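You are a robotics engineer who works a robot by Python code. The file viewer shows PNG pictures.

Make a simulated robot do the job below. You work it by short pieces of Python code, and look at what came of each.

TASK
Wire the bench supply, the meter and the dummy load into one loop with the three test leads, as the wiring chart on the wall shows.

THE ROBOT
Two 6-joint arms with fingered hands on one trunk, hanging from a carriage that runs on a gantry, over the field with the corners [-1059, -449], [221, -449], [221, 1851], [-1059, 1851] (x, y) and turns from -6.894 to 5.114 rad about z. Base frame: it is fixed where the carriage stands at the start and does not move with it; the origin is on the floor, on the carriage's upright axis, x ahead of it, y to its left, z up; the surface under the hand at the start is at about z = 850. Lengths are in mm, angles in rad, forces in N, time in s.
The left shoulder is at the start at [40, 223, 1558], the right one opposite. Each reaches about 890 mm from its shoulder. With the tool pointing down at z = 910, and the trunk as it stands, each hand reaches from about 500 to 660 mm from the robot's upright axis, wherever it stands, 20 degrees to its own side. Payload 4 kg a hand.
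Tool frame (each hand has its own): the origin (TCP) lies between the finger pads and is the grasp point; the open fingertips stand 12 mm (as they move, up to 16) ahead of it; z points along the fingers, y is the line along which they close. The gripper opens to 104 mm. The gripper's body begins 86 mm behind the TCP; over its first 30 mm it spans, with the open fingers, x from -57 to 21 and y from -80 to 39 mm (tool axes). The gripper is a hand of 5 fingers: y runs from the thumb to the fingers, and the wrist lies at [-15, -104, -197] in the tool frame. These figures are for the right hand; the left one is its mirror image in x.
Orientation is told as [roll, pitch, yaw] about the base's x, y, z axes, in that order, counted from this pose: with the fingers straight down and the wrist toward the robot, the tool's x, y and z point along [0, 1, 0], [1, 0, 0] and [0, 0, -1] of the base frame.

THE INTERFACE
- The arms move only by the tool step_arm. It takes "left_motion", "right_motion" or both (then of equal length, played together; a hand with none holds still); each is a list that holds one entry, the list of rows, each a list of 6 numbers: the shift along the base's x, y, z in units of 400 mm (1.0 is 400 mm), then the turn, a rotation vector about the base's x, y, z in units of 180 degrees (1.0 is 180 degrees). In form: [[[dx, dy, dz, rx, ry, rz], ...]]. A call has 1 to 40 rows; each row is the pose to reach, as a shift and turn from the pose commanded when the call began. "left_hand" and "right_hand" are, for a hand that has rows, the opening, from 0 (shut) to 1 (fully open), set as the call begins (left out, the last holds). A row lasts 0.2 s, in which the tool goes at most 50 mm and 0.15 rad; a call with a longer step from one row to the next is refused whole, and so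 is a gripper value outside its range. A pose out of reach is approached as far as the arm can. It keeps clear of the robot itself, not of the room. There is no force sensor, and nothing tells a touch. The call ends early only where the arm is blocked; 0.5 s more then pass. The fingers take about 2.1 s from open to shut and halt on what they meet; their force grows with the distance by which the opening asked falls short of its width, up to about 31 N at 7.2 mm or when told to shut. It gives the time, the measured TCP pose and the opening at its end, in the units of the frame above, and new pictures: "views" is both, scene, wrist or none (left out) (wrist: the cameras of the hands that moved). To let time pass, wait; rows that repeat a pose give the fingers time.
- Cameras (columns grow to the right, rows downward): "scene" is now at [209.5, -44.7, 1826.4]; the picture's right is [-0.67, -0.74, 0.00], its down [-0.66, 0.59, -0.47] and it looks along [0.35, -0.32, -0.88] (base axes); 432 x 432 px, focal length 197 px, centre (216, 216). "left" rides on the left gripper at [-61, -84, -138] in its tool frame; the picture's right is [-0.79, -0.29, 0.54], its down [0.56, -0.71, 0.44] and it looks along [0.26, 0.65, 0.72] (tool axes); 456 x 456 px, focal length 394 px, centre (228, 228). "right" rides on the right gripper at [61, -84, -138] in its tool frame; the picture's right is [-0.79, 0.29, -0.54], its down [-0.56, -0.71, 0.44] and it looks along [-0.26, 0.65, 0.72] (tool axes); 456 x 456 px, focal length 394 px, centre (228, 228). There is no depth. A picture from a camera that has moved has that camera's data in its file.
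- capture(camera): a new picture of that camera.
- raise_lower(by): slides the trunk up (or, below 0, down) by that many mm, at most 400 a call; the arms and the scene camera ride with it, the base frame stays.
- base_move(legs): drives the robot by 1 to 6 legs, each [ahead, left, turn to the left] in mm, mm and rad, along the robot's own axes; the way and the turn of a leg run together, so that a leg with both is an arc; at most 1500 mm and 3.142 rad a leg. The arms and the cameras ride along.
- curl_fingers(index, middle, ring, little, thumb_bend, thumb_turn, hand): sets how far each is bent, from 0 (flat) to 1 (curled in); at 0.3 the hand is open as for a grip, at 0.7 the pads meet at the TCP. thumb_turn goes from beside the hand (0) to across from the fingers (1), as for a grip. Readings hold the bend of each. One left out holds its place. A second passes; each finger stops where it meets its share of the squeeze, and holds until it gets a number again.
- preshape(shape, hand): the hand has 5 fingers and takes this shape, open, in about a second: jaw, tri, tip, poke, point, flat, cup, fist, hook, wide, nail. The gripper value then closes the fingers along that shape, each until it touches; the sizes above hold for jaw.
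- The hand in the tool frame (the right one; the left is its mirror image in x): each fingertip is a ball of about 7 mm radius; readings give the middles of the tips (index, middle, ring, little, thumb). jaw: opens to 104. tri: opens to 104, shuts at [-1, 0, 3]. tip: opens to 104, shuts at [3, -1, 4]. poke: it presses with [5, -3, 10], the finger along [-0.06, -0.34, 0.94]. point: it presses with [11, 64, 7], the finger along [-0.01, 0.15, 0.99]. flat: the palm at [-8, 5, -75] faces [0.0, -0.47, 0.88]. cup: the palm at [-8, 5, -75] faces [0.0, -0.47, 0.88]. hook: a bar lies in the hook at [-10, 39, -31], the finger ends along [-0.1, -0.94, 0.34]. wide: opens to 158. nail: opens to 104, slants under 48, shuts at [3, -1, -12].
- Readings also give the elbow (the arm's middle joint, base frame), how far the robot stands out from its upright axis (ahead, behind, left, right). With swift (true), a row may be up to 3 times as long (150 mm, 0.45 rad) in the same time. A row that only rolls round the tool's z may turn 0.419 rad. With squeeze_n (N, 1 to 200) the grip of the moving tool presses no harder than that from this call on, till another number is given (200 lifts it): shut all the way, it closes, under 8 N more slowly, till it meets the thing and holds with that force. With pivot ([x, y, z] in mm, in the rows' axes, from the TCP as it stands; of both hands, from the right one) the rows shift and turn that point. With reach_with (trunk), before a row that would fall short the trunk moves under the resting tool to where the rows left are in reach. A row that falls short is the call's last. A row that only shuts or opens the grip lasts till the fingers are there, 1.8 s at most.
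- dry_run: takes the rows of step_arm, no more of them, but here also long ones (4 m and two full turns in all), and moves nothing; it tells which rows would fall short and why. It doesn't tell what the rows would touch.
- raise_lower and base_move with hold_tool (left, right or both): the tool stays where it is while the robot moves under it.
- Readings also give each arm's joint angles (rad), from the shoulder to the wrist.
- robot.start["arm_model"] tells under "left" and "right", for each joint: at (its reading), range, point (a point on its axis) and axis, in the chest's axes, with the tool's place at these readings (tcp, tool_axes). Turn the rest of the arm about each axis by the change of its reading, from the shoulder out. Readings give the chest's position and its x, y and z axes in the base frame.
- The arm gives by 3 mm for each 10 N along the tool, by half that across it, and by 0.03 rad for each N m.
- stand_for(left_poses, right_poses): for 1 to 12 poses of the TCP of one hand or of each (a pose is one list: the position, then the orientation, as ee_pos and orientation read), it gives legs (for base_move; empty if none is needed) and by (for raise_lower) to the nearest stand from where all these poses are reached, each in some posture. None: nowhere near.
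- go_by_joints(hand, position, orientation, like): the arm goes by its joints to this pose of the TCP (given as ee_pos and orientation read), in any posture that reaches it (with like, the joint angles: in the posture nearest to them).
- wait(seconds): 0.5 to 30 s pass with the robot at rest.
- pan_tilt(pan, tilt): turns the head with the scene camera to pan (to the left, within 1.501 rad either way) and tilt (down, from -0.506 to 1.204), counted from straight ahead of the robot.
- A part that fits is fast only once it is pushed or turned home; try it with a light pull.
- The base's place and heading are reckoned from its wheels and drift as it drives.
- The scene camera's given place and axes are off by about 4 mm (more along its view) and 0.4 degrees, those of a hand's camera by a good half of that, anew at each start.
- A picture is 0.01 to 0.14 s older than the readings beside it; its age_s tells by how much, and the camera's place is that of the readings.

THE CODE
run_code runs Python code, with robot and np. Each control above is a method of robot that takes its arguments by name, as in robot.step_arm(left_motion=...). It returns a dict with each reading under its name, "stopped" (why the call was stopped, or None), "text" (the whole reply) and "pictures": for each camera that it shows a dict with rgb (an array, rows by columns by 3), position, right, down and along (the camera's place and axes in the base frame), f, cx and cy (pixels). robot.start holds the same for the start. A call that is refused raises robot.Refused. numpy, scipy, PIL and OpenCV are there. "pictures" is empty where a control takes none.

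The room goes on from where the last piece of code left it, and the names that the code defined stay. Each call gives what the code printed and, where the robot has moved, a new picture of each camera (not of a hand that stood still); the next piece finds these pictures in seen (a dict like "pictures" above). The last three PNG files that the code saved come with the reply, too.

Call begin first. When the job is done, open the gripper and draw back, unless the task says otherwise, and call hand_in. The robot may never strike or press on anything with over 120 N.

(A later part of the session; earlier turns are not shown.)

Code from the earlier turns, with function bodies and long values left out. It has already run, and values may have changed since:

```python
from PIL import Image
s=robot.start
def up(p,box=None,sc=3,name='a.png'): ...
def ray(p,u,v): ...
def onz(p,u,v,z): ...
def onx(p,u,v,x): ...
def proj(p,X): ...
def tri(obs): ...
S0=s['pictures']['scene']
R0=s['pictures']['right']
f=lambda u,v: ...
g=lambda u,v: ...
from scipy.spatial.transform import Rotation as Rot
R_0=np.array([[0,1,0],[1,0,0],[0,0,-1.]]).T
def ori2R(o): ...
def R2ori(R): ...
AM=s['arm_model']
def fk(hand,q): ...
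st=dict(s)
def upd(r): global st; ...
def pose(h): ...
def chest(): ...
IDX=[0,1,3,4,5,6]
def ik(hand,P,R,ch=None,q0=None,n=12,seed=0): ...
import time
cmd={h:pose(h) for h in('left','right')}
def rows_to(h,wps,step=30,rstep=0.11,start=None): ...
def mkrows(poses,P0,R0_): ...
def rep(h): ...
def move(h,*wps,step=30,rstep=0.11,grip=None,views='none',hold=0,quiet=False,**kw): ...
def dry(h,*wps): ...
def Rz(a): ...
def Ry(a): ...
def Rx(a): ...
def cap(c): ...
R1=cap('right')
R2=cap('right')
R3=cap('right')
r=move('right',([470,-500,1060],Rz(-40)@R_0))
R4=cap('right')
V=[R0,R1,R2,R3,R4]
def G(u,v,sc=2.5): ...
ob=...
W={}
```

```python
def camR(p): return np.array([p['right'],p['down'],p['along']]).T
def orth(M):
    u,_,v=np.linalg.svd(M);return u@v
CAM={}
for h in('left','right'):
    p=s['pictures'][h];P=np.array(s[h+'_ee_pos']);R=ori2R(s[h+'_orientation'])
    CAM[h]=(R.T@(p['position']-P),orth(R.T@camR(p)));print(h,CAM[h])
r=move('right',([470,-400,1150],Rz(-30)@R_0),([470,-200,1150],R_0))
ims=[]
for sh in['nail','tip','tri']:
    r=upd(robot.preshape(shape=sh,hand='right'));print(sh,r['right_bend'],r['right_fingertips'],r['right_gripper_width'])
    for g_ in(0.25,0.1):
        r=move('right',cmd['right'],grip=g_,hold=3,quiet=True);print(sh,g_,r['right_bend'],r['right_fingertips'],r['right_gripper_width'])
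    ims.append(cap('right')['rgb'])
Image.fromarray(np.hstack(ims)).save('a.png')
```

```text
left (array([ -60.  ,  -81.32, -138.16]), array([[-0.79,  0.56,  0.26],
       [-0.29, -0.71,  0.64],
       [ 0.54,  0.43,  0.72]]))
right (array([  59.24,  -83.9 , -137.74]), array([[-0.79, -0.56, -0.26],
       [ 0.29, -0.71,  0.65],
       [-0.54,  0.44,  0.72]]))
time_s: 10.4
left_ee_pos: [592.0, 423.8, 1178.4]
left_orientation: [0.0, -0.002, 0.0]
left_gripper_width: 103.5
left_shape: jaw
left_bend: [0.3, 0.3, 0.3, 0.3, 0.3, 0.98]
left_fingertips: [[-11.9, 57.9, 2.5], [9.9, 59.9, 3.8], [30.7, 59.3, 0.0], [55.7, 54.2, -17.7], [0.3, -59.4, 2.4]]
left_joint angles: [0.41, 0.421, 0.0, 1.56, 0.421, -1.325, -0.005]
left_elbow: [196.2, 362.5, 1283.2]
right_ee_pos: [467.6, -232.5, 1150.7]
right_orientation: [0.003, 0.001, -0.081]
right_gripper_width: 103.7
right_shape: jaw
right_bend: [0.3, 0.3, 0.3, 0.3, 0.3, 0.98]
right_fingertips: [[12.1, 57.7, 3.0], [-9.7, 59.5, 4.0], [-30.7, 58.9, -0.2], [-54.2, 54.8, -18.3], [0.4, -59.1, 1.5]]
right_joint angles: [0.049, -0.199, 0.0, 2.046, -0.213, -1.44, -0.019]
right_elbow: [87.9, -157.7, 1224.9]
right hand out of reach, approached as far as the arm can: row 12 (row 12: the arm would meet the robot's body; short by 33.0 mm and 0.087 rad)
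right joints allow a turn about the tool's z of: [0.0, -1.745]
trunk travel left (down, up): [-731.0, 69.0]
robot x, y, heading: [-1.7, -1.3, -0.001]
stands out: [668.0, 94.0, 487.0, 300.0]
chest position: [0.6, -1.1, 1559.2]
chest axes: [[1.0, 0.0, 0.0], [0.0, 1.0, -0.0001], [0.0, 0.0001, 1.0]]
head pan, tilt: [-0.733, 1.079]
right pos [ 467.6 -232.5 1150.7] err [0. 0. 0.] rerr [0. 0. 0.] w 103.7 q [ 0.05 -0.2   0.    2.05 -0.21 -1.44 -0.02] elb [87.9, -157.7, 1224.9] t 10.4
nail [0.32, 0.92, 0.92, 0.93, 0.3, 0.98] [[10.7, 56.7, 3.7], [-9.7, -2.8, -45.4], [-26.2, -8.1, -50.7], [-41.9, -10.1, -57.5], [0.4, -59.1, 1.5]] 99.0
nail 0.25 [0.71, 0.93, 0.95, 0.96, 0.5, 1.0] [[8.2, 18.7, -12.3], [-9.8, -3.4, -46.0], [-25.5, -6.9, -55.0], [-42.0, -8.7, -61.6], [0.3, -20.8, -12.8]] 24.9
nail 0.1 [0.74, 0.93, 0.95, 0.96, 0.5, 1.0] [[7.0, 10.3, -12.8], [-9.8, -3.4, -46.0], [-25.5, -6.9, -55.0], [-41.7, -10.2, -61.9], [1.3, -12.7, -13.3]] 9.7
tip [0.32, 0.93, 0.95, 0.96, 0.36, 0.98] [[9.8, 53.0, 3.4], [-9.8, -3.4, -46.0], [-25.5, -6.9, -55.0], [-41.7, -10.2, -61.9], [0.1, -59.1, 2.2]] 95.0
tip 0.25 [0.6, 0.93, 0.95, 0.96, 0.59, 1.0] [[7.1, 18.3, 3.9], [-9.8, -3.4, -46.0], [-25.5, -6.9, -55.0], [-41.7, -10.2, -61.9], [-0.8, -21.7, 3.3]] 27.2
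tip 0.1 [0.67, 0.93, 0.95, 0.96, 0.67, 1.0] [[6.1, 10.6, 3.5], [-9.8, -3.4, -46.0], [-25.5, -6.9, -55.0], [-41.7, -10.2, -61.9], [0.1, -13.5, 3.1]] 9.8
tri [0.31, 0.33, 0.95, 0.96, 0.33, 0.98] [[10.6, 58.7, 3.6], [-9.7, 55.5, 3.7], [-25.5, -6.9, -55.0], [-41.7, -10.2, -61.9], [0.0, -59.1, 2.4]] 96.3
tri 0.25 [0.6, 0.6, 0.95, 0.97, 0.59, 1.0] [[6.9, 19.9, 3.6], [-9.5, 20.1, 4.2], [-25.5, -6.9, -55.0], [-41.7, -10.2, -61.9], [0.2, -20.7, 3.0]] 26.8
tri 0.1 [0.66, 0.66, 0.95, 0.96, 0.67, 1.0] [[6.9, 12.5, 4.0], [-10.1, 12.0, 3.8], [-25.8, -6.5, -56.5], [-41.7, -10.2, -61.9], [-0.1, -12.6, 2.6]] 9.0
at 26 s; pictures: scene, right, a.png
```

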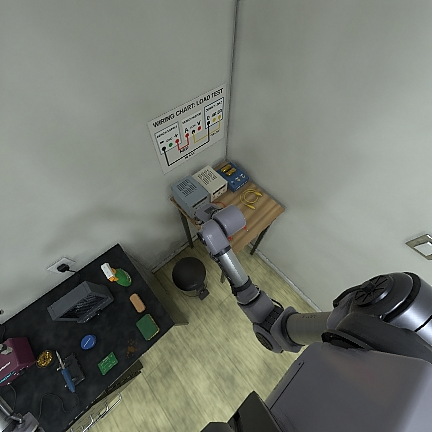

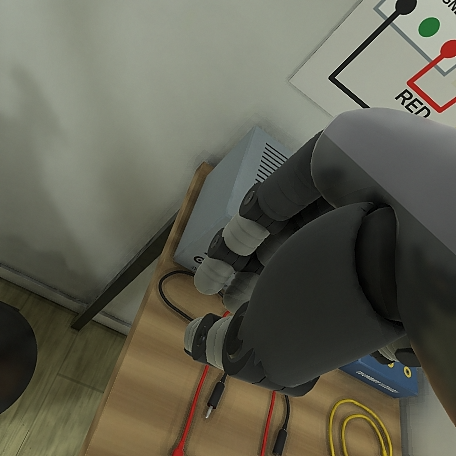

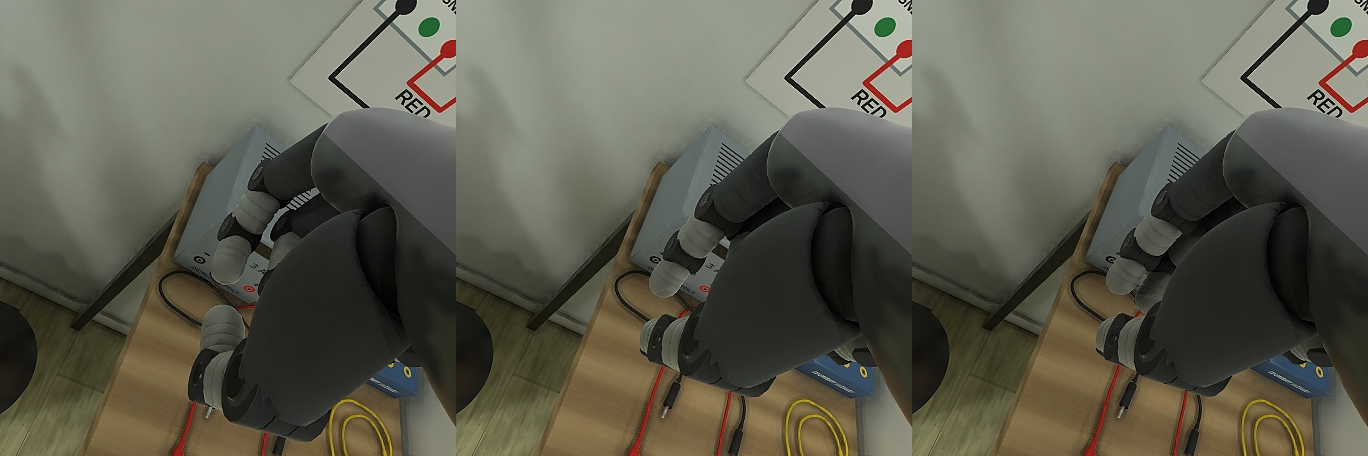

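```python
_M={}
for h in AM:
    m=AM[h];_M[h]=(np.array(m['point'])[IDX],np.array([np.array(a)/np.linalg.norm(a) for a in np.array(m['axis'])[IDX]]),np.array(m['at'])[IDX],np.array(m['range'])[IDX],np.array(m['tcp']),orth(np.array(m['tool_axes']).T))
def rod(a,t):
    K=np.array([[0,-a[2],a[1]],[a[2],0,-a[0]],[-a[1],a[0],0]]);return np.eye(3)+np.sin(t)*K+(1-np.cos(t))*K@K
def fk6(h,x):
    Pn,A,at,rg,tcp,TA=_M[h];R=np.eye(3);t=np.zeros(3);ps=np.zeros((6,3));ax=np.zeros((6,3))
    for i in range(6):
        ps[i]=R@Pn[i]+t;ax[i]=R@A[i]
        Ri=rod(A[i],x[i]-at[i]);t=R@(Pn[i]-Ri@Pn[i])+t;R=R@Ri
    return R@tcp+t,R@TA,ps,ax
def logR(R):
    c=np.clip((np.trace(R)-1)/2,-1,1);a=np.arccos(c);v=np.array([R[2,1]-R[1,2],R[0,2]-R[2,0],R[1,0]-R[0,1]])
    return v*0.5 if a<1e-4 else v*a/(2*np.sin(a)+1e-9)
def ik6(h,P,R,ch,x0,it=30,lim=True):
    c,C=ch;Pc=C.T@(np.array(P,float)-c);Rc=C.T@R;x=np.array(x0,float);rg=_M[h][3]
    for k in range(it):
        p,r,ps,ax=fk6(h,x);e=np.r_[(Pc-p)/300,logR(Rc@r.T)]
        if np.abs(e).max()<2e-4: return x,ps@C.T+c,min((x-rg[:,0]).min(),(rg[:,1]-x).min())
        J=np.vstack([np.cross(ax,p-ps).T/300,ax.T])
        d=J.T@np.linalg.solve(J@J.T+1e-4*np.eye(6),e);d*=min(1,0.5/np.abs(d).max())
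        x=x+d
        if lim:x=np.clip(x,rg[:,0],rg[:,1])
    return None
def q6(h): return np.array(st[h+'_joint angles'])[IDX]
def plugR(h,pin,zdir,a=0):
    """tool rotation with the plug's pin along 'pin', hand coming along zdir, leaning back by a degrees"""
    p=np.array(pin,float);p/=np.linalg.norm(p);d=np.array(zdir,float);d-=p*(d@p);d/=np.linalg.norm(d)
    a=np.radians(a);z=np.cos(a)*d+np.sin(a)*p;x=np.cos(a)*p-np.sin(a)*d
    if h=='left':x=-x
    return np.array([x,np.cross(z,x),z]).T
def dirz(t): return np.array([np.cos(np.radians(t)),np.sin(np.radians(t)),0])
DOWN=np.array([0,0,-1.])
def track(h,wps,ch,x0):
    x=np.array(x0);out=[]
    Pa,Ra=wps[0]
    for wp in wps:
        for P,R in rows_to(h,[wp],80,0.3,start=(Pa,Ra)):
            o=ik6(h,P,R,ch,x)
            if o is None: return out,False
            x=o[0]
        out.append(o);Pa,Ra=wp
    return out,True
def seq(h,pick,th,ins):
    return [(np.array([520,-430,950.]),plugR(h,dirz(90 if h=='right' else -90),DOWN,10)),(np.array(pick),plugR(h,dirz(th),DOWN,10))],[(np.array([520,-430,950.]),plugR(h,dirz(90 if h=='right' else -90),DOWN,10)),ins]
picks={'redL':([450,-368,860],170),'redR':([445,-477,860],170),'blkL':([537,-400,860],165),'blkR':([517,-500,860],170),'yelA':([505,-600,860],200)}
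inss={'minus':[645,-312,884],'plus':[645,-392,884],'COM':[662,-506,884]}
x0=np.array([0,0.3,1.6,0,-1.1,0.2])
for bx,by,hd,cz in [(0,0,0,1559),(0,-200,0,1559),(100,-150,0,1559),(100,-100,-20,1559),(0,-300,0,1559),(-50,-300,15,1559),(100,0,-30,1559),(50,-200,0,1450)]:
    ch=(np.array([bx,by,cz]),Rz(hd));print('---',bx,by,hd,cz)
    for n,(P,th) in picks.items():
        o,ok=track('right',seq('right',P,th,None)[0],ch,x0)
        print(n,ok,*( [o[-1][0],o[-1][1][2].round(),o[-1][1][4].round(),round(o[-1][2],2)] if ok else []))
    for n,P in inss.items():
        o,ok=track('right',seq('right',P,0,(np.array(P),plugR('right',[1,0,0],DOWN,10)))[1],ch,x0)
        print(n,ok,*( [o[-1][0],o[-1][1][2].round(),o[-1][1][4].round(),round(o[-1][2],2)] if ok else []))
```

```text
--- 0 0 0 1559
redL False
redR False
blkL False
blkR False
yelA False
minus False
plus False
COM False
--- 0 -200 0 1559
redL False
redR False
blkL False
blkR False
yelA False
minus False
plus False
COM False
--- 100 -150 0 1559
redL True [ 0.14  0.11  1.07  0.8  -1.36 -1.6 ] [ 219. -412. 1225.] [ 480. -479. 1052.] 0.51
redR True [ 0.23  0.3   0.85  0.98 -1.37 -1.78] [ 246. -476. 1247.] [ 475. -588. 1052.] 0.63
blkL False
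blkR False
yelA False
minus False
plus False
COM False
--- 100 -100 -20 1559
redL False
redR False
blkL False
blkR False
yelA False
minus False
plus False
COM False
--- 0 -300 0 1559
redL False
redR False
blkL False
blkR False
yelA False
minus False
plus False
COM False
--- -50 -300 15 1559
redL False
redR False
blkL False
blkR False
yelA False
minus False
plus False
COM False
--- 100 0 -30 1559
redL False
redR False
blkL False
blkR False
yelA False
minus False
plus False
COM False
--- 50 -200 0 1450
redL True [ 0.15  0.02  1.45  0.68 -1.62 -1.32] [ 170. -429. 1114.] [ 480. -479. 1052.] 0.39
redR True [ 0.16  0.27  1.38  0.93 -1.61 -1.38] [ 172. -516. 1127.] [ 475. -588. 1052.] 0.39
blkL True [ 0.42  0.08  1.05  0.74 -1.5  -1.35] [ 259. -450. 1150.] [ 557. -514. 1052.] 0.48
blkR True [ 0.46  0.26  0.94  0.88 -1.58 -1.54] [ 264. -511. 1165.] [ 547. -611. 1052.] 0.43
yelA False
minus False
plus True [ 0.66 -0.28  0.41 -0.96 -1.24  2.21] [ 316. -328. 1207.] [ 596. -288. 1076.] 0.12
COM True [ 0.68 -0.1   0.43 -0.83 -1.14  2.06] [ 328. -388. 1202.] [ 613. -402. 1076.] 0.3
at 26 s; pictures: none, as the robot has not moved
```

```python
import itertools
def score(o):
    x,ps,m=o
    return min(m,(x[1]+0.1),(x[2]-0.35),(ps[2][1]+745-90)/200,(ps[4][1]+745-70)/200)
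res=[]
t=time.time()
for bx,by,hd,cz in itertools.product([100,160,215],[-300,-200,-100,0],[-45,-30,-15,0,15],[1380,1450,1520]):
    ch=(np.array([bx,by,cz]),Rz(hd));sc={}
    for n,(P,th) in picks.items():
        o,ok=track('right',seq('right',P,th,None)[0],ch,x0);sc[n]=score(o[-1]) if ok else -1
    for n,P in inss.items():
        o,ok=track('right',seq('right',P,0,(np.array(P),plugR('right',[1,0,0],DOWN,10)))[1],ch,x0);sc[n]=score(o[-1]) if ok else -1
    res.append(((bx,by,hd,cz),sc))
print(time.time()-t)
def top(keys,n=6):
    print(keys)
    for k,sc in sorted(res,key=lambda r:-min(r[1][a] for a in keys))[:n]: print(k,{a:round(float(b),2) for a,b in sc.items()})
top(['redL','redR','blkL','blkR','minus','plus','COM'],10)
top(['minus','plus','COM']);top(['redL','redR','blkL','blkR']);top(['yelA'])
```

```text
29.345825910568237
['redL', 'redR', 'blkL', 'blkR', 'minus', 'plus', 'COM']
(100, -100, 15, 1520) {'redL': 0.59, 'redR': 0.43, 'blkL': 0.61, 'blkR': 0.32, 'yelA': -1.0, 'minus': 0.03, 'plus': 0.17, 'COM': 0.37}
(100, -100, 15, 1450) {'redL': 0.68, 'redR': 0.4, 'blkL': 0.71, 'blkR': 0.32, 'yelA': -1.0, 'minus': 0.02, 'plus': 0.18, 'COM': 0.41}
(160, -100, 15, 1520) {'redL': 0.61, 'redR': 0.43, 'blkL': 0.65, 'blkR': 0.32, 'yelA': -1.0, 'minus': -0.01, 'plus': 0.15, 'COM': 0.37}
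(160, -100, 15, 1450) {'redL': 0.56, 'redR': 0.27, 'blkL': 0.61, 'blkR': 0.32, 'yelA': -0.03, 'minus': -0.03, 'plus': 0.15, 'COM': 0.43}
(160, 0, 0, 1450) {'redL': 0.53, 'redR': 0.43, 'blkL': 0.47, 'blkR': 0.32, 'yelA': -1.0, 'minus': -0.03, 'plus': 0.13, 'COM': 0.35}
(100, 0, 0, 1380) {'redL': 0.4, 'redR': 0.37, 'blkL': 0.33, 'blkR': 0.26, 'yelA': -1.0, 'minus': -0.04, 'plus': 0.13, 'COM': 0.34}
(215, -100, 15, 1520) {'redL': 0.6, 'redR': 0.43, 'blkL': 0.68, 'blkR': 0.32, 'yelA': -0.03, 'minus': -0.05, 'plus': 0.12, 'COM': 0.37}
(215, 0, 0, 1450) {'redL': 0.65, 'redR': 0.43, 'blkL': 0.54, 'blkR': 0.32, 'yelA': -1.0, 'minus': -0.05, 'plus': 0.14, 'COM': 0.38}
(100, -200, 15, 1520) {'redL': 0.35, 'redR': 0.39, 'blkL': 0.43, 'blkR': 0.32, 'yelA': -1.0, 'minus': -0.11, 'plus': 0.0, 'COM': 0.2}
(100, -200, 15, 1450) {'redL': 0.43, 'redR': 0.14, 'blkL': 0.51, 'blkR': 0.25, 'yelA': -0.03, 'minus': -0.15, 'plus': -0.02, 'COM': 0.21}
['minus', 'plus', 'COM']
(100, 0, 15, 1520) {'redL': 0.76, 'redR': 0.16, 'blkL': 0.1, 'blkR': -1.0, 'yelA': -1.0, 'minus': 0.2, 'plus': 0.34, 'COM': 0.22}
(160, 0, 15, 1520) {'redL': 0.76, 'redR': 0.43, 'blkL': 0.64, 'blkR': -1.0, 'yelA': -1.0, 'minus': 0.19, 'plus': 0.34, 'COM': 0.54}
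(100, -100, 15, 1520) {'redL': 0.59, 'redR': 0.43, 'blkL': 0.61, 'blkR': 0.32, 'yelA': -1.0, 'minus': 0.03, 'plus': 0.17, 'COM': 0.37}
(100, -100, 15, 1450) {'redL': 0.68, 'redR': 0.4, 'blkL': 0.71, 'blkR': 0.32, 'yelA': -1.0, 'minus': 0.02, 'plus': 0.18, 'COM': 0.41}
(160, -100, 15, 1520) {'redL': 0.61, 'redR': 0.43, 'blkL': 0.65, 'blkR': 0.32, 'yelA': -1.0, 'minus': -0.01, 'plus': 0.15, 'COM': 0.37}
(160, 0, 0, 1520) {'redL': 0.56, 'redR': 0.41, 'blkL': 0.35, 'blkR': -1.0, 'yelA': -1.0, 'minus': -0.01, 'plus': 0.13, 'COM': 0.27}
['redL', 'redR', 'blkL', 'blkR']
(160, 0, 0, 1450) {'redL': 0.53, 'redR': 0.43, 'blkL': 0.47, 'blkR': 0.32, 'yelA': -1.0, 'minus': -0.03, 'plus': 0.13, 'COM': 0.35}
(160, -100, 0, 1520) {'redL': 0.36, 'redR': 0.43, 'blkL': 0.38, 'blkR': 0.32, 'yelA': -1.0, 'minus': -0.17, 'plus': -0.04, 'COM': 0.16}
(100, -100, 15, 1450) {'redL': 0.68, 'redR': 0.4, 'blkL': 0.71, 'blkR': 0.32, 'yelA': -1.0, 'minus': 0.02, 'plus': 0.18, 'COM': 0.41}
(100, -100, 0, 1450) {'redL': 0.39, 'redR': 0.43, 'blkL': 0.4, 'blkR': 0.32, 'yelA': -1.0, 'minus': -0.18, 'plus': -0.05, 'COM': 0.15}
(160, -100, 15, 1520) {'redL': 0.61, 'redR': 0.43, 'blkL': 0.65, 'blkR': 0.32, 'yelA': -1.0, 'minus': -0.01, 'plus': 0.15, 'COM': 0.37}
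(100, -200, 15, 1520) {'redL': 0.35, 'redR': 0.39, 'blkL': 0.43, 'blkR': 0.32, 'yelA': -1.0, 'minus': -0.11, 'plus': 0.0, 'COM': 0.2}
['yelA']
(160, -100, 0, 1450) {'redL': 0.44, 'redR': 0.43, 'blkL': 0.45, 'blkR': 0.32, 'yelA': -0.03, 'minus': -0.23, 'plus': -0.08, 'COM': 0.16}
(100, -100, 0, 1380) {'redL': 0.31, 'redR': 0.41, 'blkL': 0.32, 'blkR': 0.29, 'yelA': -0.03, 'minus': -0.23, 'plus': -0.08, 'COM': 0.16}
(215, -100, -15, 1450) {'redL': 0.17, 'redR': 0.26, 'blkL': 0.19, 'blkR': 0.25, 'yelA': -0.03, 'minus': -1.0, 'plus': -0.29, 'COM': -0.06}
(160, -200, 0, 1520) {'redL': 0.12, 'redR': 0.39, 'blkL': 0.19, 'blkR': 0.32, 'yelA': -0.03, 'minus': -1.0, 'plus': -0.2, 'COM': -0.01}
(160, -100, -15, 1380) {'redL': 0.04, 'redR': 0.11, 'blkL': 0.15, 'blkR': 0.11, 'yelA': -0.03, 'minus': -1.0, 'plus': -1.0, 'COM': -0.1}
(215, -200, -15, 1520) {'redL': -0.08, 'redR': 0.18, 'blkL': -0.02, 'blkR': 0.17, 'yelA': -0.03, 'minus': -1.0, 'plus': -1.0, 'COM': -0.19}
at 26 s; pictures: none, as the robot has not moved
```

```python
for n,(u,v) in dict(blk_c1=(120,243),blk_c2=(173,323),blk_c3=(65,430)).items():
    print(n,onz(S0,u,v,850),onz(S0,u,v,750))
print('bin',onz(S0,189,274,300))
def side(h): return 1 if h=='right' else -1
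res2=[]
t=time.time()
for h in('right','left'):
  out=[]
  for bx,by,hd,cz in itertools.product([100,215],[-400,-300,-200,-100],[-60,-45,-30,-15,0,15],[1300,1400,1500]):
    ch=(np.array([bx,by,cz]),Rz(hd))
    for psi in([-30,-50,-70] if h=='right' else [-10,-30,-50]):
        Rt=plugR(h,DOWN,dirz(psi),12)
        Rm=plugR(h,dirz(hd+90*side(h)),DOWN,12)
        o,ok=track(h,[(ch[0]*[1,1,0]+ch[1]@[480,-200*side(h),1000],Rm),(np.array([673,-696,915.]),Rt)],ch,x0*[1,1,1,1,1,side(h)])
        if ok: out.append((round(float(score(o[-1])),2),(bx,by,hd,cz,psi),o[-1][0],o[-1][1][2].round(),o[-1][1][4].round()))
  print(h,len(out))
  for o in sorted(out,key=lambda o:-o[0])[:14]: print(*o)
print(time.time()-t)
```

```text
blk_c1 [815.41  85.23 850.  ] [877.47  98.54 750.  ]
blk_c2 [331.32  97.18 850.  ] [343.79 111.71 750.  ]
blk_c3 [316.65 579.89 850.  ] [327.63 643.85 750.  ]
bin [ 583.96 -106.51  300.  ]
right 156
0.61 (215, -100, 0, 1400, -70) [-0.17  0.57  1.14 -1.75 -0.46  1.07] [ 236. -509. 1109.] [ 510. -553.  971.]
0.6 (100, -100, 0, 1300, -70) [ 0.13  0.5   1.18 -1.17 -0.37  0.31] [ 208. -487. 1004.] [ 510. -553.  971.]
0.58 (215, -100, 0, 1300, -70) [-0.3   0.68  1.53 -1.11 -0.54  0.49] [ 206. -539. 1035.] [ 510. -553.  971.]
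0.56 (100, -100, 15, 1400, -70) [-0.14  0.69  0.91 -1.59 -0.54  1.15] [ 247. -517. 1132.] [ 510. -553.  971.]
0.49 (215, -200, 0, 1300, -70) [-0.27  0.39  1.69 -1.13 -0.6   0.16] [ 199. -552.  985.] [ 510. -553.  971.]
0.48 (215, -200, 15, 1500, -70) [-0.29  0.43  0.94 -1.84 -0.77  1.27] [ 291. -559. 1191.] [ 510. -553.  971.]
0.48 (215, -100, 15, 1400, -70) [-0.55  0.75  1.23 -1.42 -0.75  1.17] [ 270. -558. 1168.] [ 510. -553.  971.]
0.47 (215, -100, -15, 1400, -70) [ 0.13  0.37  1.02 -2.31 -0.23  1.29] [ 234. -465. 1086.] [ 510. -553.  971.]
0.45 (215, -200, 0, 1400, -70) [-0.21  0.35  1.32 -1.66 -0.52  0.74] [ 219. -542. 1078.] [ 510. -553.  971.]
0.43 (100, -200, 15, 1400, -70) [-0.14  0.51  1.13 -1.44 -0.65  0.79] [ 227. -570. 1098.] [ 510. -553.  971.]
0.42 (100, -100, 15, 1300, -70) [-0.35  0.87  1.34 -1.   -0.67  0.71] [ 219. -570. 1080.] [ 510. -553.  971.]
0.42 (215, -200, 0, 1500, -70) [-0.04  0.32  0.84 -2.21 -0.61  1.32] [ 273. -530. 1172.] [ 510. -553.  971.]
0.4 (100, -200, 0, 1400, -70) [ 0.15  0.3   0.95 -1.82 -0.45  0.82] [ 220. -523. 1079.] [ 510. -553.  971.]
0.4 (100, -100, 0, 1400, -70) [ 0.24  0.49  0.75 -2.11 -0.36  1.26] [ 241. -484. 1111.] [ 510. -553.  971.]
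left 46
0.62 (100, -400, -60, 1300, -50) [-0.18  0.61  1.9   1.46 -0.39 -2.32] [ 472. -207. 1016.] [ 631. -483.  971.]
0.42 (100, -300, -60, 1300, -50) [ 0.11  0.32  1.69  1.19 -0.59 -2.3 ] [ 438. -225.  978.] [ 631. -483.  971.]
0.35 (215, -400, -60, 1300, -50) [-0.34  0.25  2.14  0.99 -0.51 -2.18] [ 462. -210.  976.] [ 631. -483.  971.]
0.32 (100, -400, -60, 1300, -30) [-0.18  0.22  1.91  0.4  -0.32 -1.63] [ 364. -260.  964.] [ 561. -511.  971.]
0.32 (100, -400, -60, 1400, -30) [-0.15  0.22  1.66  1.03 -0.16 -2.26] [ 370. -269. 1064.] [ 561. -511.  971.]
0.3 (100, -400, -60, 1400, -10) [-0.08  0.2   1.3  -2.18 -0.23  0.99] [ 375. -291. 1062.] [ 504. -560.  971.]
0.29 (100, -400, -45, 1300, -50) [ 0.13  0.19  1.72  1.26 -0.83 -2.47] [ 385. -276.  969.] [ 631. -483.  971.]
0.25 (215, -400, -60, 1400, -50) [-0.29  0.26  1.83  1.51 -0.43 -2.75] [ 472. -222. 1073.] [ 631. -483.  971.]
0.24 (100, -200, -60, 1300, -50) [ 0.38  0.14  1.38  1.11 -0.62 -2.42] [ 431. -232.  994.] [ 631. -483.  971.]
0.18 (100, -300, -60, 1400, -10) [ 0.18  0.08  1.03 -2.32 -0.25  1.01] [ 383. -289. 1068.] [ 504. -560.  971.]
0.17 (100, -300, -60, 1400, -30) [ 0.11  0.07  1.41  0.93 -0.19 -2.32] [ 368. -270. 1062.] [ 561. -511.  971.]
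0.16 (215, -300, -60, 1400, -50) [-0.04  0.06  1.62  1.26 -0.51 -2.68] [ 456. -227. 1056.] [ 631. -483.  971.]
0.14 (100, -100, -60, 1300, -50) [ 0.72  0.04  0.84  1.28 -0.53 -2.74] [ 451. -232. 1062.] [ 631. -483.  971.]
0.13 (100, -400, -60, 1300, -10) [-0.11  0.03  1.67 -0.93 -0.26 -0.46] [ 318. -310.  955.] [ 504. -560.  971.]
21.96197819709778
at 26 s; pictures: none, as the robot has not moved
```

```python
def sync():
    for h in('left','right'): cmd[h]=pose(h)
r=upd(robot.preshape(shape='fist',hand='left'))
r=move('left',([560,300,1230],Rz(-20)@R_0))
r=move('right',([430,-370,1200],Rz(-20)@R_0))
r=upd(robot.base_move(legs=[[160,-70,np.radians(12)]]));print(r['text'])
r=upd(robot.raise_lower(by=-70));sync()
r=upd(robot.pan_tilt(pan=-0.95,tilt=1.1));print(r['text'])
up(r['pictures']['scene'],None,2.5,'a.png')
```

```text
left pos [ 560.1  299.6 1231.1] err [ 0.1 -0.4  1.1] rerr [-0.17 -0.12  0.  ] w 0.0 q [ 0.4   0.23  0.    1.87  0.44 -1.63 -0.2 ] elb [198.0, 300.7, 1264.2] t 29.0
right pos [ 430.4 -369.7 1198.8] err [ 0.4  0.3 -1.2] rerr [-0.    0.    0.12] w 9.0 q [-0.05  0.38  0.    2.24  0.1  -1.58  0.52] elb [52.9, -353.2, 1237.4] t 30.7
time_s: 32.4
left_ee_pos: [652.0, 359.3, 1230.1]
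left_orientation: [-0.004, -0.004, -0.139]
left_gripper_width: 0.0
left_shape: fist
left_bend: [0.95, 1.0, 1.0, 1.0, 1.0, 0.78]
left_fingertips: [[-5.7, -14.4, -50.3], [9.6, -7.2, -57.0], [25.1, -9.1, -62.8], [42.2, -11.0, -66.5], [-22.0, 32.1, -30.8]]
left_joint angles: [0.403, 0.237, 0.0, 1.868, 0.443, -1.628, -0.197]
left_elbow: [296.6, 288.5, 1262.4]
right_ee_pos: [665.5, -323.2, 1198.7]
right_orientation: [-0.001, 0.001, -0.136]
right_gripper_width: 9.0
right_shape: tri
right_bend: [0.66, 0.66, 0.95, 0.96, 0.67, 1.0]
right_fingertips: [[7.0, 13.0, 3.6], [-10.1, 12.0, 3.8], [-26.6, -6.9, -55.0], [-41.7, -10.2, -61.9], [-0.1, -12.6, 2.6]]
right_joint angles: [-0.054, 0.382, 0.0, 2.238, 0.096, -1.58, 0.515]
right_elbow: [293.8, -384.6, 1236.1]
trunk travel left (down, up): [-731.0, 69.0]
robot x, y, heading: [167.1, -52.4, 0.21]
stands out: [609.0, 94.0, 394.0, 436.0]
chest position: [167.5, -50.5, 1558.8]
chest axes: [[0.978, 0.2084, 0.0], [-0.2084, 0.978, -0.0001], [0.0, 0.0001, 1.0]]
head pan, tilt: [-0.733, 1.079]
time_s: 34.9
left_ee_pos: [653.5, 359.2, 1160.0]
left_orientation: [-0.004, -0.004, -0.139]
left_gripper_width: 0.0
left_shape: fist
left_bend: [0.95, 1.0, 1.0, 1.0, 1.0, 0.78]
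left_fingertips: [[-5.7, -14.4, -50.3], [9.6, -7.2, -57.0], [25.1, -9.1, -62.8], [42.2, -11.0, -66.5], [-22.0, 32.1, -30.8]]
left_joint angles: [0.4, 0.236, 0.0, 1.864, 0.442, -1.621, -0.201]
left_elbow: [298.0, 287.9, 1193.7]
right_ee_pos: [665.6, -323.4, 1128.6]
right_orientation: [-0.001, 0.001, -0.136]
right_gripper_width: 9.0
right_shape: tri
right_bend: [0.66, 0.66, 0.95, 0.96, 0.67, 1.0]
right_fingertips: [[7.0, 13.0, 3.6], [-10.1, 12.0, 3.8], [-26.6, -6.9, -55.0], [-41.7, -10.2, -61.9], [-0.1, -12.6, 2.6]]
right_joint angles: [-0.058, 0.379, 0.0, 2.232, 0.093, -1.573, 0.513]
right_elbow: [291.0, -381.7, 1169.4]
trunk travel left (down, up): [-661.0, 139.0]
robot x, y, heading: [167.6, -52.6, 0.21]
stands out: [609.0, 94.0, 394.0, 436.0]
chest position: [167.4, -51.7, 1491.0]
chest axes: [[0.978, 0.2087, 0.0], [-0.2087, 0.978, 0.0], [0.0, 0.0, 1.0]]
head pan, tilt: [-0.951, 1.1]
at 35 s; pictures: scene, right, left, a.png
```

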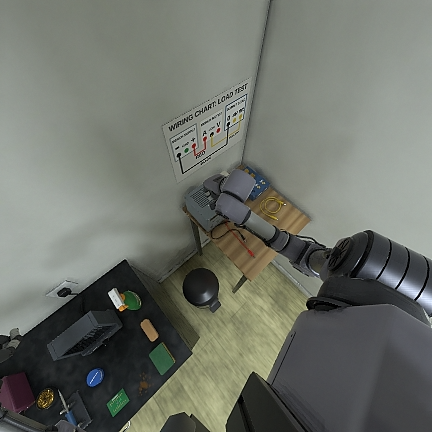

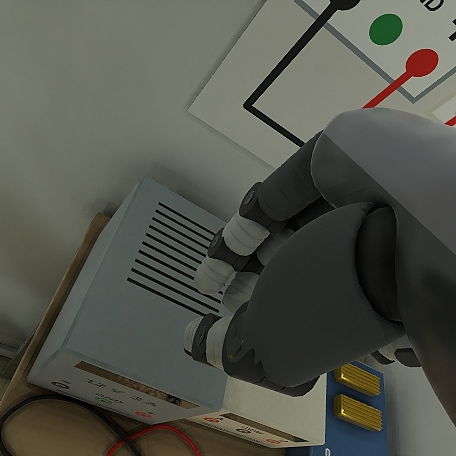

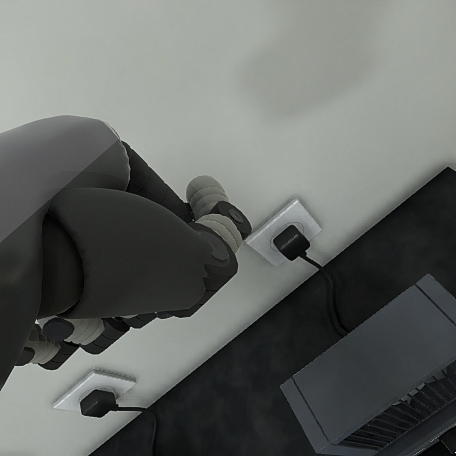

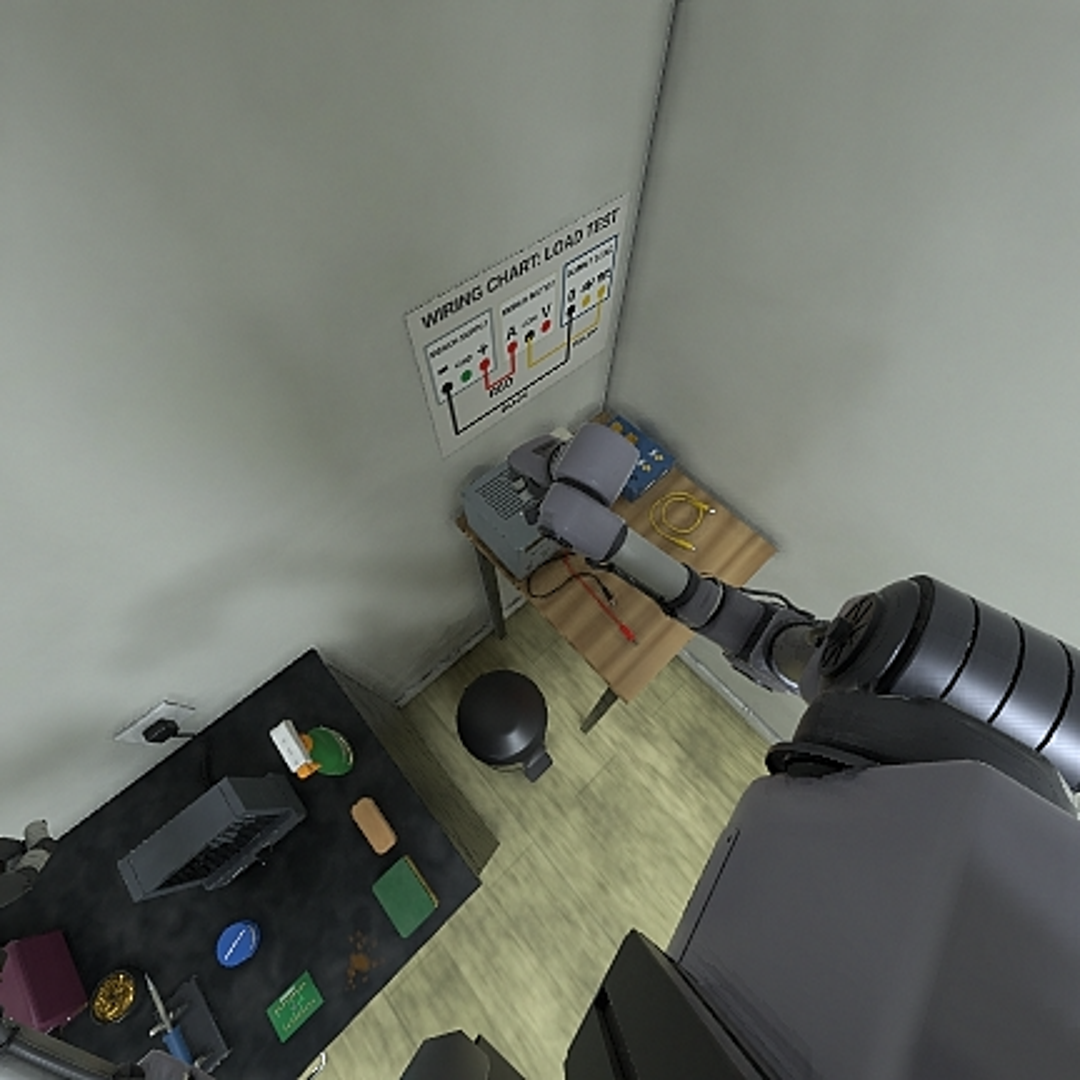

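```python
S2=r['pictures']['scene']
for n,a,b in[('c1',(120,243),(315,648)),('c2',(173,323),(481,882)),('bottle',(107,268),(288,742)),('fan',(47,306),(118,862)),('fan2',(84,282),(227,776)),('bin',(189,274),(502,716))]:
    print(n,tri([(S0,*a),(S2,*G(*b))]))
BOX={'table':([358,-738,780],[870,-268,850]),'supply':([665,-418,850],[860,-286,988]),'meter':([683,-572,850],[860,-443,934]),'load':([640,-725,850],[820,-587,895]),'res':([720,-700,890],[800,-610,915]),
 'wallx':([875,-3000,0],[2000,3000,3000]),'wally':([-3000,-2000,0],[2000,-742,3000]),'bench':([300,80,0],[900,1500,800]),'stuff':([480,130,0],[900,1500,1020])}
HS=np.array([[-17,20,-50,42],[-17,-10,-90,48],[-15,-50,-125,45],[0,-38,-45,22],[-15,-75,-160,45],[-15,-104,-197,55],[61,-84,-138,24],[10,20,-30,22]],float)
def spheres(h,P,R,ps=None):
    S=HS.copy()
    if h=='left':S[:,0]*=-1
    out=np.c_[S[:,:3]@R.T+P,S[:,3]]
    if ps is not None:
        # elbow, forearm and the offset wrist link
        el,f0,w=ps[2],ps[3],ps[4]
        ax=fkax(ps)
        ex=[np.r_[el,60]]+[np.r_[f0+ax*t,42] for t in(0,50,100,150,210)]+[np.r_[(ps[1]+el)/2,60]]
        out=np.vstack([out,ex])
    return out
def fkax(ps):
    # forearm direction: from the elbow through the roll joint (approx.)
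    d=ps[3]-ps[2];return d/np.linalg.norm(d)
def clear(S,skip=()):
    best=(1e9,None,None)
    for n,(a,b) in BOX.items():
        if n in skip: continue
        d=np.linalg.norm(S[:,:3]-np.clip(S[:,:3],a,b),axis=1)-S[:,3]
        i=d.argmin()
        if d[i]<best[0]:best=(round(float(d[i]),1),n,int(i))
    return best
def sdist(A,B): return float((np.linalg.norm(A[:,None,:3]-B[None,:,:3],axis=2)-A[:,None,3]-B[None,:,3]).min())
def state(h,P,R,x=None):
    o=ik6(h,P,R,chest(),q6(h) if x is None else x,it=60)
    return o,spheres(h,np.array(P,float),R,o[1] if o else None)
def obs_pose(h,T,Cp,roll,uv):
    cp,cR=CAM[h];d=np.array(T,float)-Cp;d/=np.linalg.norm(d)
    dc=np.array([(uv[0]-228)/394.2,(uv[1]-228)/394.2,1]);dc/=np.linalg.norm(dc);dt=cR@dc
    Ra=Rot.align_vectors([d],[dt])[0].as_matrix()
    R=rod(d,roll)@Ra
    return Cp-R@cp,R
def plan_obs(T,dirs,dists,other,uvs=((330,170),(300,110),(340,260)),h='left',n=5,minc=25,x0_=None):
    out=[];xc=q6(h) if x0_ is None else x0_
    for dv in dirs:
        dv=np.array(dv,float);dv/=np.linalg.norm(dv)
        for D in dists:
            for uv in uvs:
                for roll in np.arange(0,2*np.pi,np.pi/9):
                    P,R=obs_pose(h,T,np.array(T)+dv*D,roll,uv)
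                    S=spheres(h,P,R)
                    if clear(S)[0]<minc or sdist(S,other)<minc: continue
                    o=ik6(h,P,R,chest(),xc,it=25)
                    if o is None or o[2]<0.12 or o[0][1]<-0.12: continue
                    S=spheres(h,P,R,o[1]);c=clear(S);sd=sdist(S,other)
                    if c[0]<minc or sd<minc: continue
                    out.append(dict(P=P,R=R,x=o[0],m=o[2],c=c,sd=sd,D=D,dv=dv,uv=uv,cost=D/100+0.15*np.abs(o[0]-xc).sum()-min(o[2],0.3)))
    out.sort(key=lambda o:o['cost'])
    for o in out[:n]: print(o['P'].round(),R2ori(o['R']),o['x'],round(o['m'],2),o['c'],round(o['sd']),o['D'],o['dv'],o['uv'])
    print(len(out));return out
Rins=plugR('right',[1,0,0],DOWN,10)
for nm,P in inss.items():
    o,S=state('right',P,Rins,np.array([0.3,0,1.2,-0.7,-1.4,1.8]));print(nm,o and (o[0],o[2]),clear(S))
    out=plan_obs(np.array(P)+[20,0,0],[[-0.3,1,0.1],[-0.6,1,0.15],[-1,1,0.2],[-1,0.5,0.3]],[180,220,260,320],S,n=3)
```

```text
c1 (array([877.67, 100.54, 751.14]), [array([-0.4,  0.1]), array([ 0.5, -0.1])])
c2 (array([339.77, 103.62, 777.71]), [array([ 0.8, -0.6]), array([-0.8,  0.7])])
bottle (array([660.86, 161.06, 998.48]), [array([-0.1,  0. ]), array([ 0.1, -0. ])])
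fan (array([682.27, 399.82, 995.76]), [array([ 0.5, -0.1]), array([-0.6,  0.2])])
fan2 (array([709.16, 278.55, 927.37]), [array([ 1. , -0.3]), array([-1.1,  0.4])])
bin (array([ 581.85, -108.09,  308.07]), [array([ 0.2, -0.2]), array([-0.2,  0.2])])
minus (array([ 0.04, -0.06,  1.25, -0.75, -1.36,  2.03]), np.float64(0.3383092291862116)) (-6.6, 'supply', 7)
0
plus (array([ 0.  ,  0.11,  1.3 , -0.58, -1.33,  1.99]), np.float64(0.5073437575208983)) (-6.6, 'supply', 7)
0
COM (array([ 0.02,  0.34,  1.18, -0.35, -1.21,  1.96]), np.float64(0.7414235001749733)) (-5.6, 'meter', 7)
0
at 35 s; pictures: none, as the robot has not moved
```

```python
def fkN(h,X):
    Pn,A,at,rg,tcp,TA=_M[h];N=len(X);R=np.tile(np.eye(3,dtype=np.float32),(N,1,1));t=np.zeros((N,3),np.float32)
    for i in range(6):
        a=A[i];K=np.array([[0,-a[2],a[1]],[a[2],0,-a[0]],[-a[1],a[0],0]],np.float32);th=(X[:,i]-at[i]).astype(np.float32)
        Ri=np.eye(3,dtype=np.float32)+np.sin(th)[:,None,None]*K+(1-np.cos(th))[:,None,None]*(K@K)
        t=np.einsum('nij,nj->ni',R,(Pn[i]-Ri@Pn[i]).astype(np.float32))+t;R=R@Ri
    return R@tcp.astype(np.float32)+t,R@TA.astype(np.float32)
rs=np.random.RandomState(0)
XL=rs.uniform([-0.5,-0.2,0.2,-2.7,-1.85,-2.85],[1.6,0.8,2.3,2.7,1.85,2.85],(1500000,6))
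t=time.time();PL,RL=fkN('left',XL);print(time.time()-t)
CPL=PL+RL@CAM['left'][0].astype(np.float32);CRL=RL@CAM['left'][1].astype(np.float32)
def freeL(u,v): return (u>40)&(u<420)&(v>40)&(v<410)&((u>290)|(v<100)|((u>200)&(v<135)))
def plan_obs(T,other,want,ch=None,Dmax=420,minc=25,n=5,ang=35,xc=None,wj=0.1):
    c,C=ch or chest();Tc=C.T@(np.array(T,float)-c);d=Tc-CPL;D=np.linalg.norm(d,axis=1)
    want=np.array(want,float);want/=np.linalg.norm(want)
    ca=-(d@(C.T@want))/D
    I=np.where((D<Dmax)&(ca>np.cos(np.radians(ang))))[0]
    dc=np.einsum('nji,nj->ni',CRL[I],d[I]);u=228+394*dc[:,0]/dc[:,2];v=228+394*dc[:,1]/dc[:,2]
    k=(dc[:,2]>0)&freeL(u,v);I=I[k];u=u[k];v=v[k]
    xc=q6('left') if xc is None else xc
    cost=D[I]/100+np.arccos(np.clip(ca[I],-1,1))*1.5+wj*np.abs(XL[I]-xc).sum(1)
    out=[]
    for j in np.argsort(cost)[:3000]:
        i=I[j];p,r_,ps,_=fk6('left',XL[i]);P=C@p+c;R=C@r_;S=spheres('left',P,R,ps@C.T+c)
        cl=clear(S);sd=sdist(S,other)
        if cl[0]<minc or sd<minc: continue
        out.append(dict(P=P,R=R,x=XL[i]))
        print(P.round(),R2ori(R),XL[i],cl,round(sd),'D',round(float(D[i])),'cam',(C@CPL[i]+c).round(),'uv',round(float(u[j])),round(float(v[j])))
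        if len(out)>=n:break
    print(len(I));return out
for nm,P in inss.items():
    o,S=state('right',P,Rins,np.array([0.3,0,1.2,-0.7,-1.4,1.8]));print(nm)
    out=plan_obs(np.array(P)+[20,0,0],S,[-0.5,1,0.1],Dmax=550)
```

```text
5.097344636917114
minus
[493. -85. 951.] [ 2.3   0.5  -1.92] [-0.   -0.18  0.91  1.63 -1.5   1.62] (31.5, 'stuff', 5) 62 D 421 cam [480.  66. 870.] uv 412 139
[518. -87. 887.] [-1.31 -0.37  0.12] [ 0.02 -0.17  0.8   1.93 -1.05 -1.36] (29.6, 'bench', 5) 65 D 430 cam [395.  17. 946.] uv 344 281
[501. -93. 898.] [-1.26 -0.55  0.02] [ 0.03 -0.16  0.79  1.91 -1.18 -1.5 ] (28.5, 'bench', 5) 55 D 441 cam [378.  18. 941.] uv 299 284
[438. -80. 917.] [-2.97  0.92 -0.91] [-0.17 -0.16  1.01  1.64 -1.26  0.7 ] (25.0, 'bench', 5) 111 D 474 cam [413.  89. 905.] uv 336 170
[457. -58. 920.] [-1.82  0.75 -0.17] [-0.22 -0.19  1.37  1.23 -1.2   0.4 ] (29.8, 'stuff', 6) 105 D 478 cam [440.  96. 994.] uv 353 182
2303
plus
[518. -87. 887.] [-1.31 -0.37  0.12] [ 0.02 -0.17  0.8   1.93 -1.05 -1.36] (29.6, 'bench', 5) 144 D 494 cam [395.  17. 946.] uv 388 298
[493. -85. 951.] [ 2.3   0.5  -1.92] [-0.   -0.18  0.91  1.63 -1.5   1.62] (31.5, 'stuff', 5) 130 D 494 cam [480.  66. 870.] uv 379 135
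[501. -93. 898.] [-1.26 -0.55  0.02] [ 0.03 -0.16  0.79  1.91 -1.18 -1.5 ] (28.5, 'bench', 5) 135 D 504 cam [378.  18. 941.] uv 343 295
[491. -85. 920.] [ 1.69 -0.28 -2.05] [-0.05 -0.17  0.89  1.81 -1.45  2.49] (27.6, 'bench', 5) 127 D 498 cam [402.  27. 824.] uv 406 200
[438. -80. 917.] [-2.97  0.92 -0.91] [-0.17 -0.16  1.01  1.64 -1.26  0.7 ] (25.0, 'bench', 5) 176 D 544 cam [413.  89. 905.] uv 312 193
669
COM
0
at 35 s; pictures: none, as the robot has not moved
```

```python
def shot(h):
    r=robot.capture(camera=h);p=dict(r['pictures'][h])
    p['P'],p['R']=pose(h);p['cmd']=(cmd[h][0].copy(),cmd[h][1].copy());p['q']=np.array(st[h+'_joint angles']);p['ch']=chest();p['h']=h
    return p
def chk(h,*wps,skip=(),verbose=True):
    x=q6(h);worst=(1e9,);mm=9;oh='left' if h=='right' else 'right';So=state(oh,*pose(oh))[1];sd=1e9;q2=9
    for P,R in rows_to(h,wps,25,0.12):
        o=ik6(h,P,R,chest(),x)
        if o is None: print('IK fail at',P,R2ori(R),x);return False
        x=o[0];S=spheres(h,P,R,o[1]);worst=min(worst,clear(S,skip));mm=min(mm,o[2]);sd=min(sd,sdist(S,So));q2=min(q2,x[1])
    if verbose:print('chk',worst,'margin',round(mm,2),'other',round(sd),'q2min',round(q2,2),x)
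    return True
RR=lambda th,a=10,roll=0: plugR('right',dirz(th),rod(dirz(th),np.radians(roll))@DOWN,a)
cal=[([560,-400,1000],RR(70,0)),([570,-400,950],RR(60,0)),([580,-440,930],RR(45,10)),([600,-400,920],RR(20,10)),([600,-440,910],RR(0,10)),([600,-520,920],RR(0,10,25)),([590,-560,950],RR(30,10)),([570,-600,980],RR(60,0)),([560,-480,960],RR(90,0)),([540,-400,960],RR(120,0))]
chk('right',([540,-400,1128],RR(70,0)),*cal)
```

```text
IK fail at [ 560.95 -387.23 1128.15] [-0.    0.   -0.31] [-0.6   0.97  2.45  0.14 -1.33  1.25]
at 35 s; pictures: none, as the robot has not moved
```

```python
chk('right',([600,-390,1060],RR(70,0)),*cal)
```

```text
chk (31.8, 'supply', 7) margin 0.25 other 409 q2min 0.18 [-0.73  0.85  2.    0.62 -0.51  0.06]
at 35 s; pictures: none, as the robot has not moved
```

```python
move('right',([600,-390,1060],RR(70,0)))
C_=[]
for P,R in cal:
    move('right',(P,R),hold=2);p=shot('right');C_.append(p)
    print('   cam in tool',p['R'].T@(p['position']-p['P']),np.degrees(logR(p['R'].T@camR(p)@CAM['right'][1].T)))
def sheet(ps,name,cols=4):
    ims=[np.asarray(p['rgb']) if isinstance(p,dict) else p for p in ps]
    while len(ims)%cols: ims.append(np.zeros_like(ims[0]))
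    Image.fromarray(np.vstack([np.hstack(ims[i:i+cols]) for i in range(0,len(ims),cols)]).astype(np.uint8)).save(name)
sheet(C_,'a.png')
```

```text
right pos [ 599.4 -389.2 1059.3] err [-0.6  0.8 -0.7] rerr [-0.02 -0.05  0.18] w 9.0 q [-0.45  0.6   0.    2.22  0.02 -1.28  0.96] elb [200.1, -471.5, 1216.9] t 36.2
right pos [ 560.5 -399.5  999. ] err [ 0.5  0.5 -1. ] rerr [-0.07 -0.03  0.18] w 9.0 q [-0.59  0.53  0.    2.11 -0.1  -1.06  0.99] elb [151.2, -459.7, 1225.8] t 37.2
   cam in tool [  58.66  -84.73 -138.94] [0.   0.   0.05]
right pos [ 570.  -400.3  948.6] err [ 0.  -0.3 -1.4] rerr [-0.11 -0.2   0.32] w 9.0 q [-0.47  0.34  0.    1.91 -0.25 -1.03  1.04] elb [162.6, -399.4, 1185.8] t 38.5
   cam in tool [  59.61  -83.49 -137.84] [ 0.03 -0.06  0.09]
right pos [ 580.4 -442.5  929.2] err [ 0.4 -2.5 -0.8] rerr [0.18 0.14 0.08] w 9.0 q [-0.49  0.45  0.    1.78 -0.22 -0.91  1.46] elb [168.7, -431.9, 1203.7] t 39.8
   cam in tool [  60.24  -84.61 -136.56] [-0.09 -0.08  0.02]
right pos [ 598.9 -401.   921.5] err [-1.1 -1.   1.5] rerr [ 0.13  0.14 -0.02] w 9.0 q [-0.27  0.19  0.    1.68 -0.48 -1.23  1.68] elb [209.3, -335.8, 1155.8] t 41.0
   cam in tool [  58.82  -82.12 -138.7 ] [-0.02  0.1  -0.12]
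right pos [ 599.6 -441.3  911.4] err [-0.4 -1.3  1.4] rerr [ 0.29 -0.03  0.16] w 9.0 q [-0.18  0.23  0.    1.54 -0.44 -1.4   1.96] elb [241.6, -347.7, 1155.5] t 42.3
   cam in tool [  60.02  -82.53 -136.53] [-0.1  -0.04 -0.07]
right pos [ 601.6 -519.1  920.6] err [1.6 0.9 0.6] rerr [-0.08 -0.18 -0.1 ] w 9.0 q [-0.33  0.73  0.    1.61  0.45 -1.19  1.99] elb [247.4, -495.0, 1238.0] t 43.6
   cam in tool [  59.37  -84.5  -139.11] [-0.13 -0.03 -0.08]
right pos [ 589.2 -560.9  948.7] err [-0.8 -0.9 -1.3] rerr [0.03 0.06 0.07] w 9.0 q [-0.54  0.76  0.    1.68 -0.04 -0.93  1.81] elb [205.0, -516.3, 1262.2] t 45.6
   cam in tool [  59.61  -82.71 -139.1 ] [-0.09 -0.02 -0.07]
right pos [ 570.1 -599.4  981.2] err [0.1 0.6 1.2] rerr [0.16 0.04 0.03] w 9.0 q [-0.95  1.22  0.    1.67 -0.09 -0.53  1.91] elb [243.6, -593.2, 1396.2] t 47.4
   cam in tool [  58.54  -85.   -136.51] [-0.    0.03 -0.  ]
right pos [ 558.1 -480.6  962.4] err [-1.9 -0.6  2.4] rerr [ 0.17 -0.17  0.06] w 9.0 q [-0.79  0.93  0.    1.85  0.08 -0.46  1.01] elb [186.6, -554.2, 1319.3] t 49.5
   cam in tool [  60.9   -84.53 -137.47] [-0.07 -0.   -0.03]
right pos [ 538.9 -402.   960.8] err [-1.1 -2.   0.8] rerr [-0.21 -0.32 -0.15] w 9.0 q [-0.75  0.87  0.    2.    0.59 -0.49  0.1 ] elb [181.6, -543.0, 1304.8] t 51.1
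   cam in tool [  60.84  -85.14 -137.72] [-0.04  0.   -0.07]
at 51 s; pictures: scene, right, a.png
```

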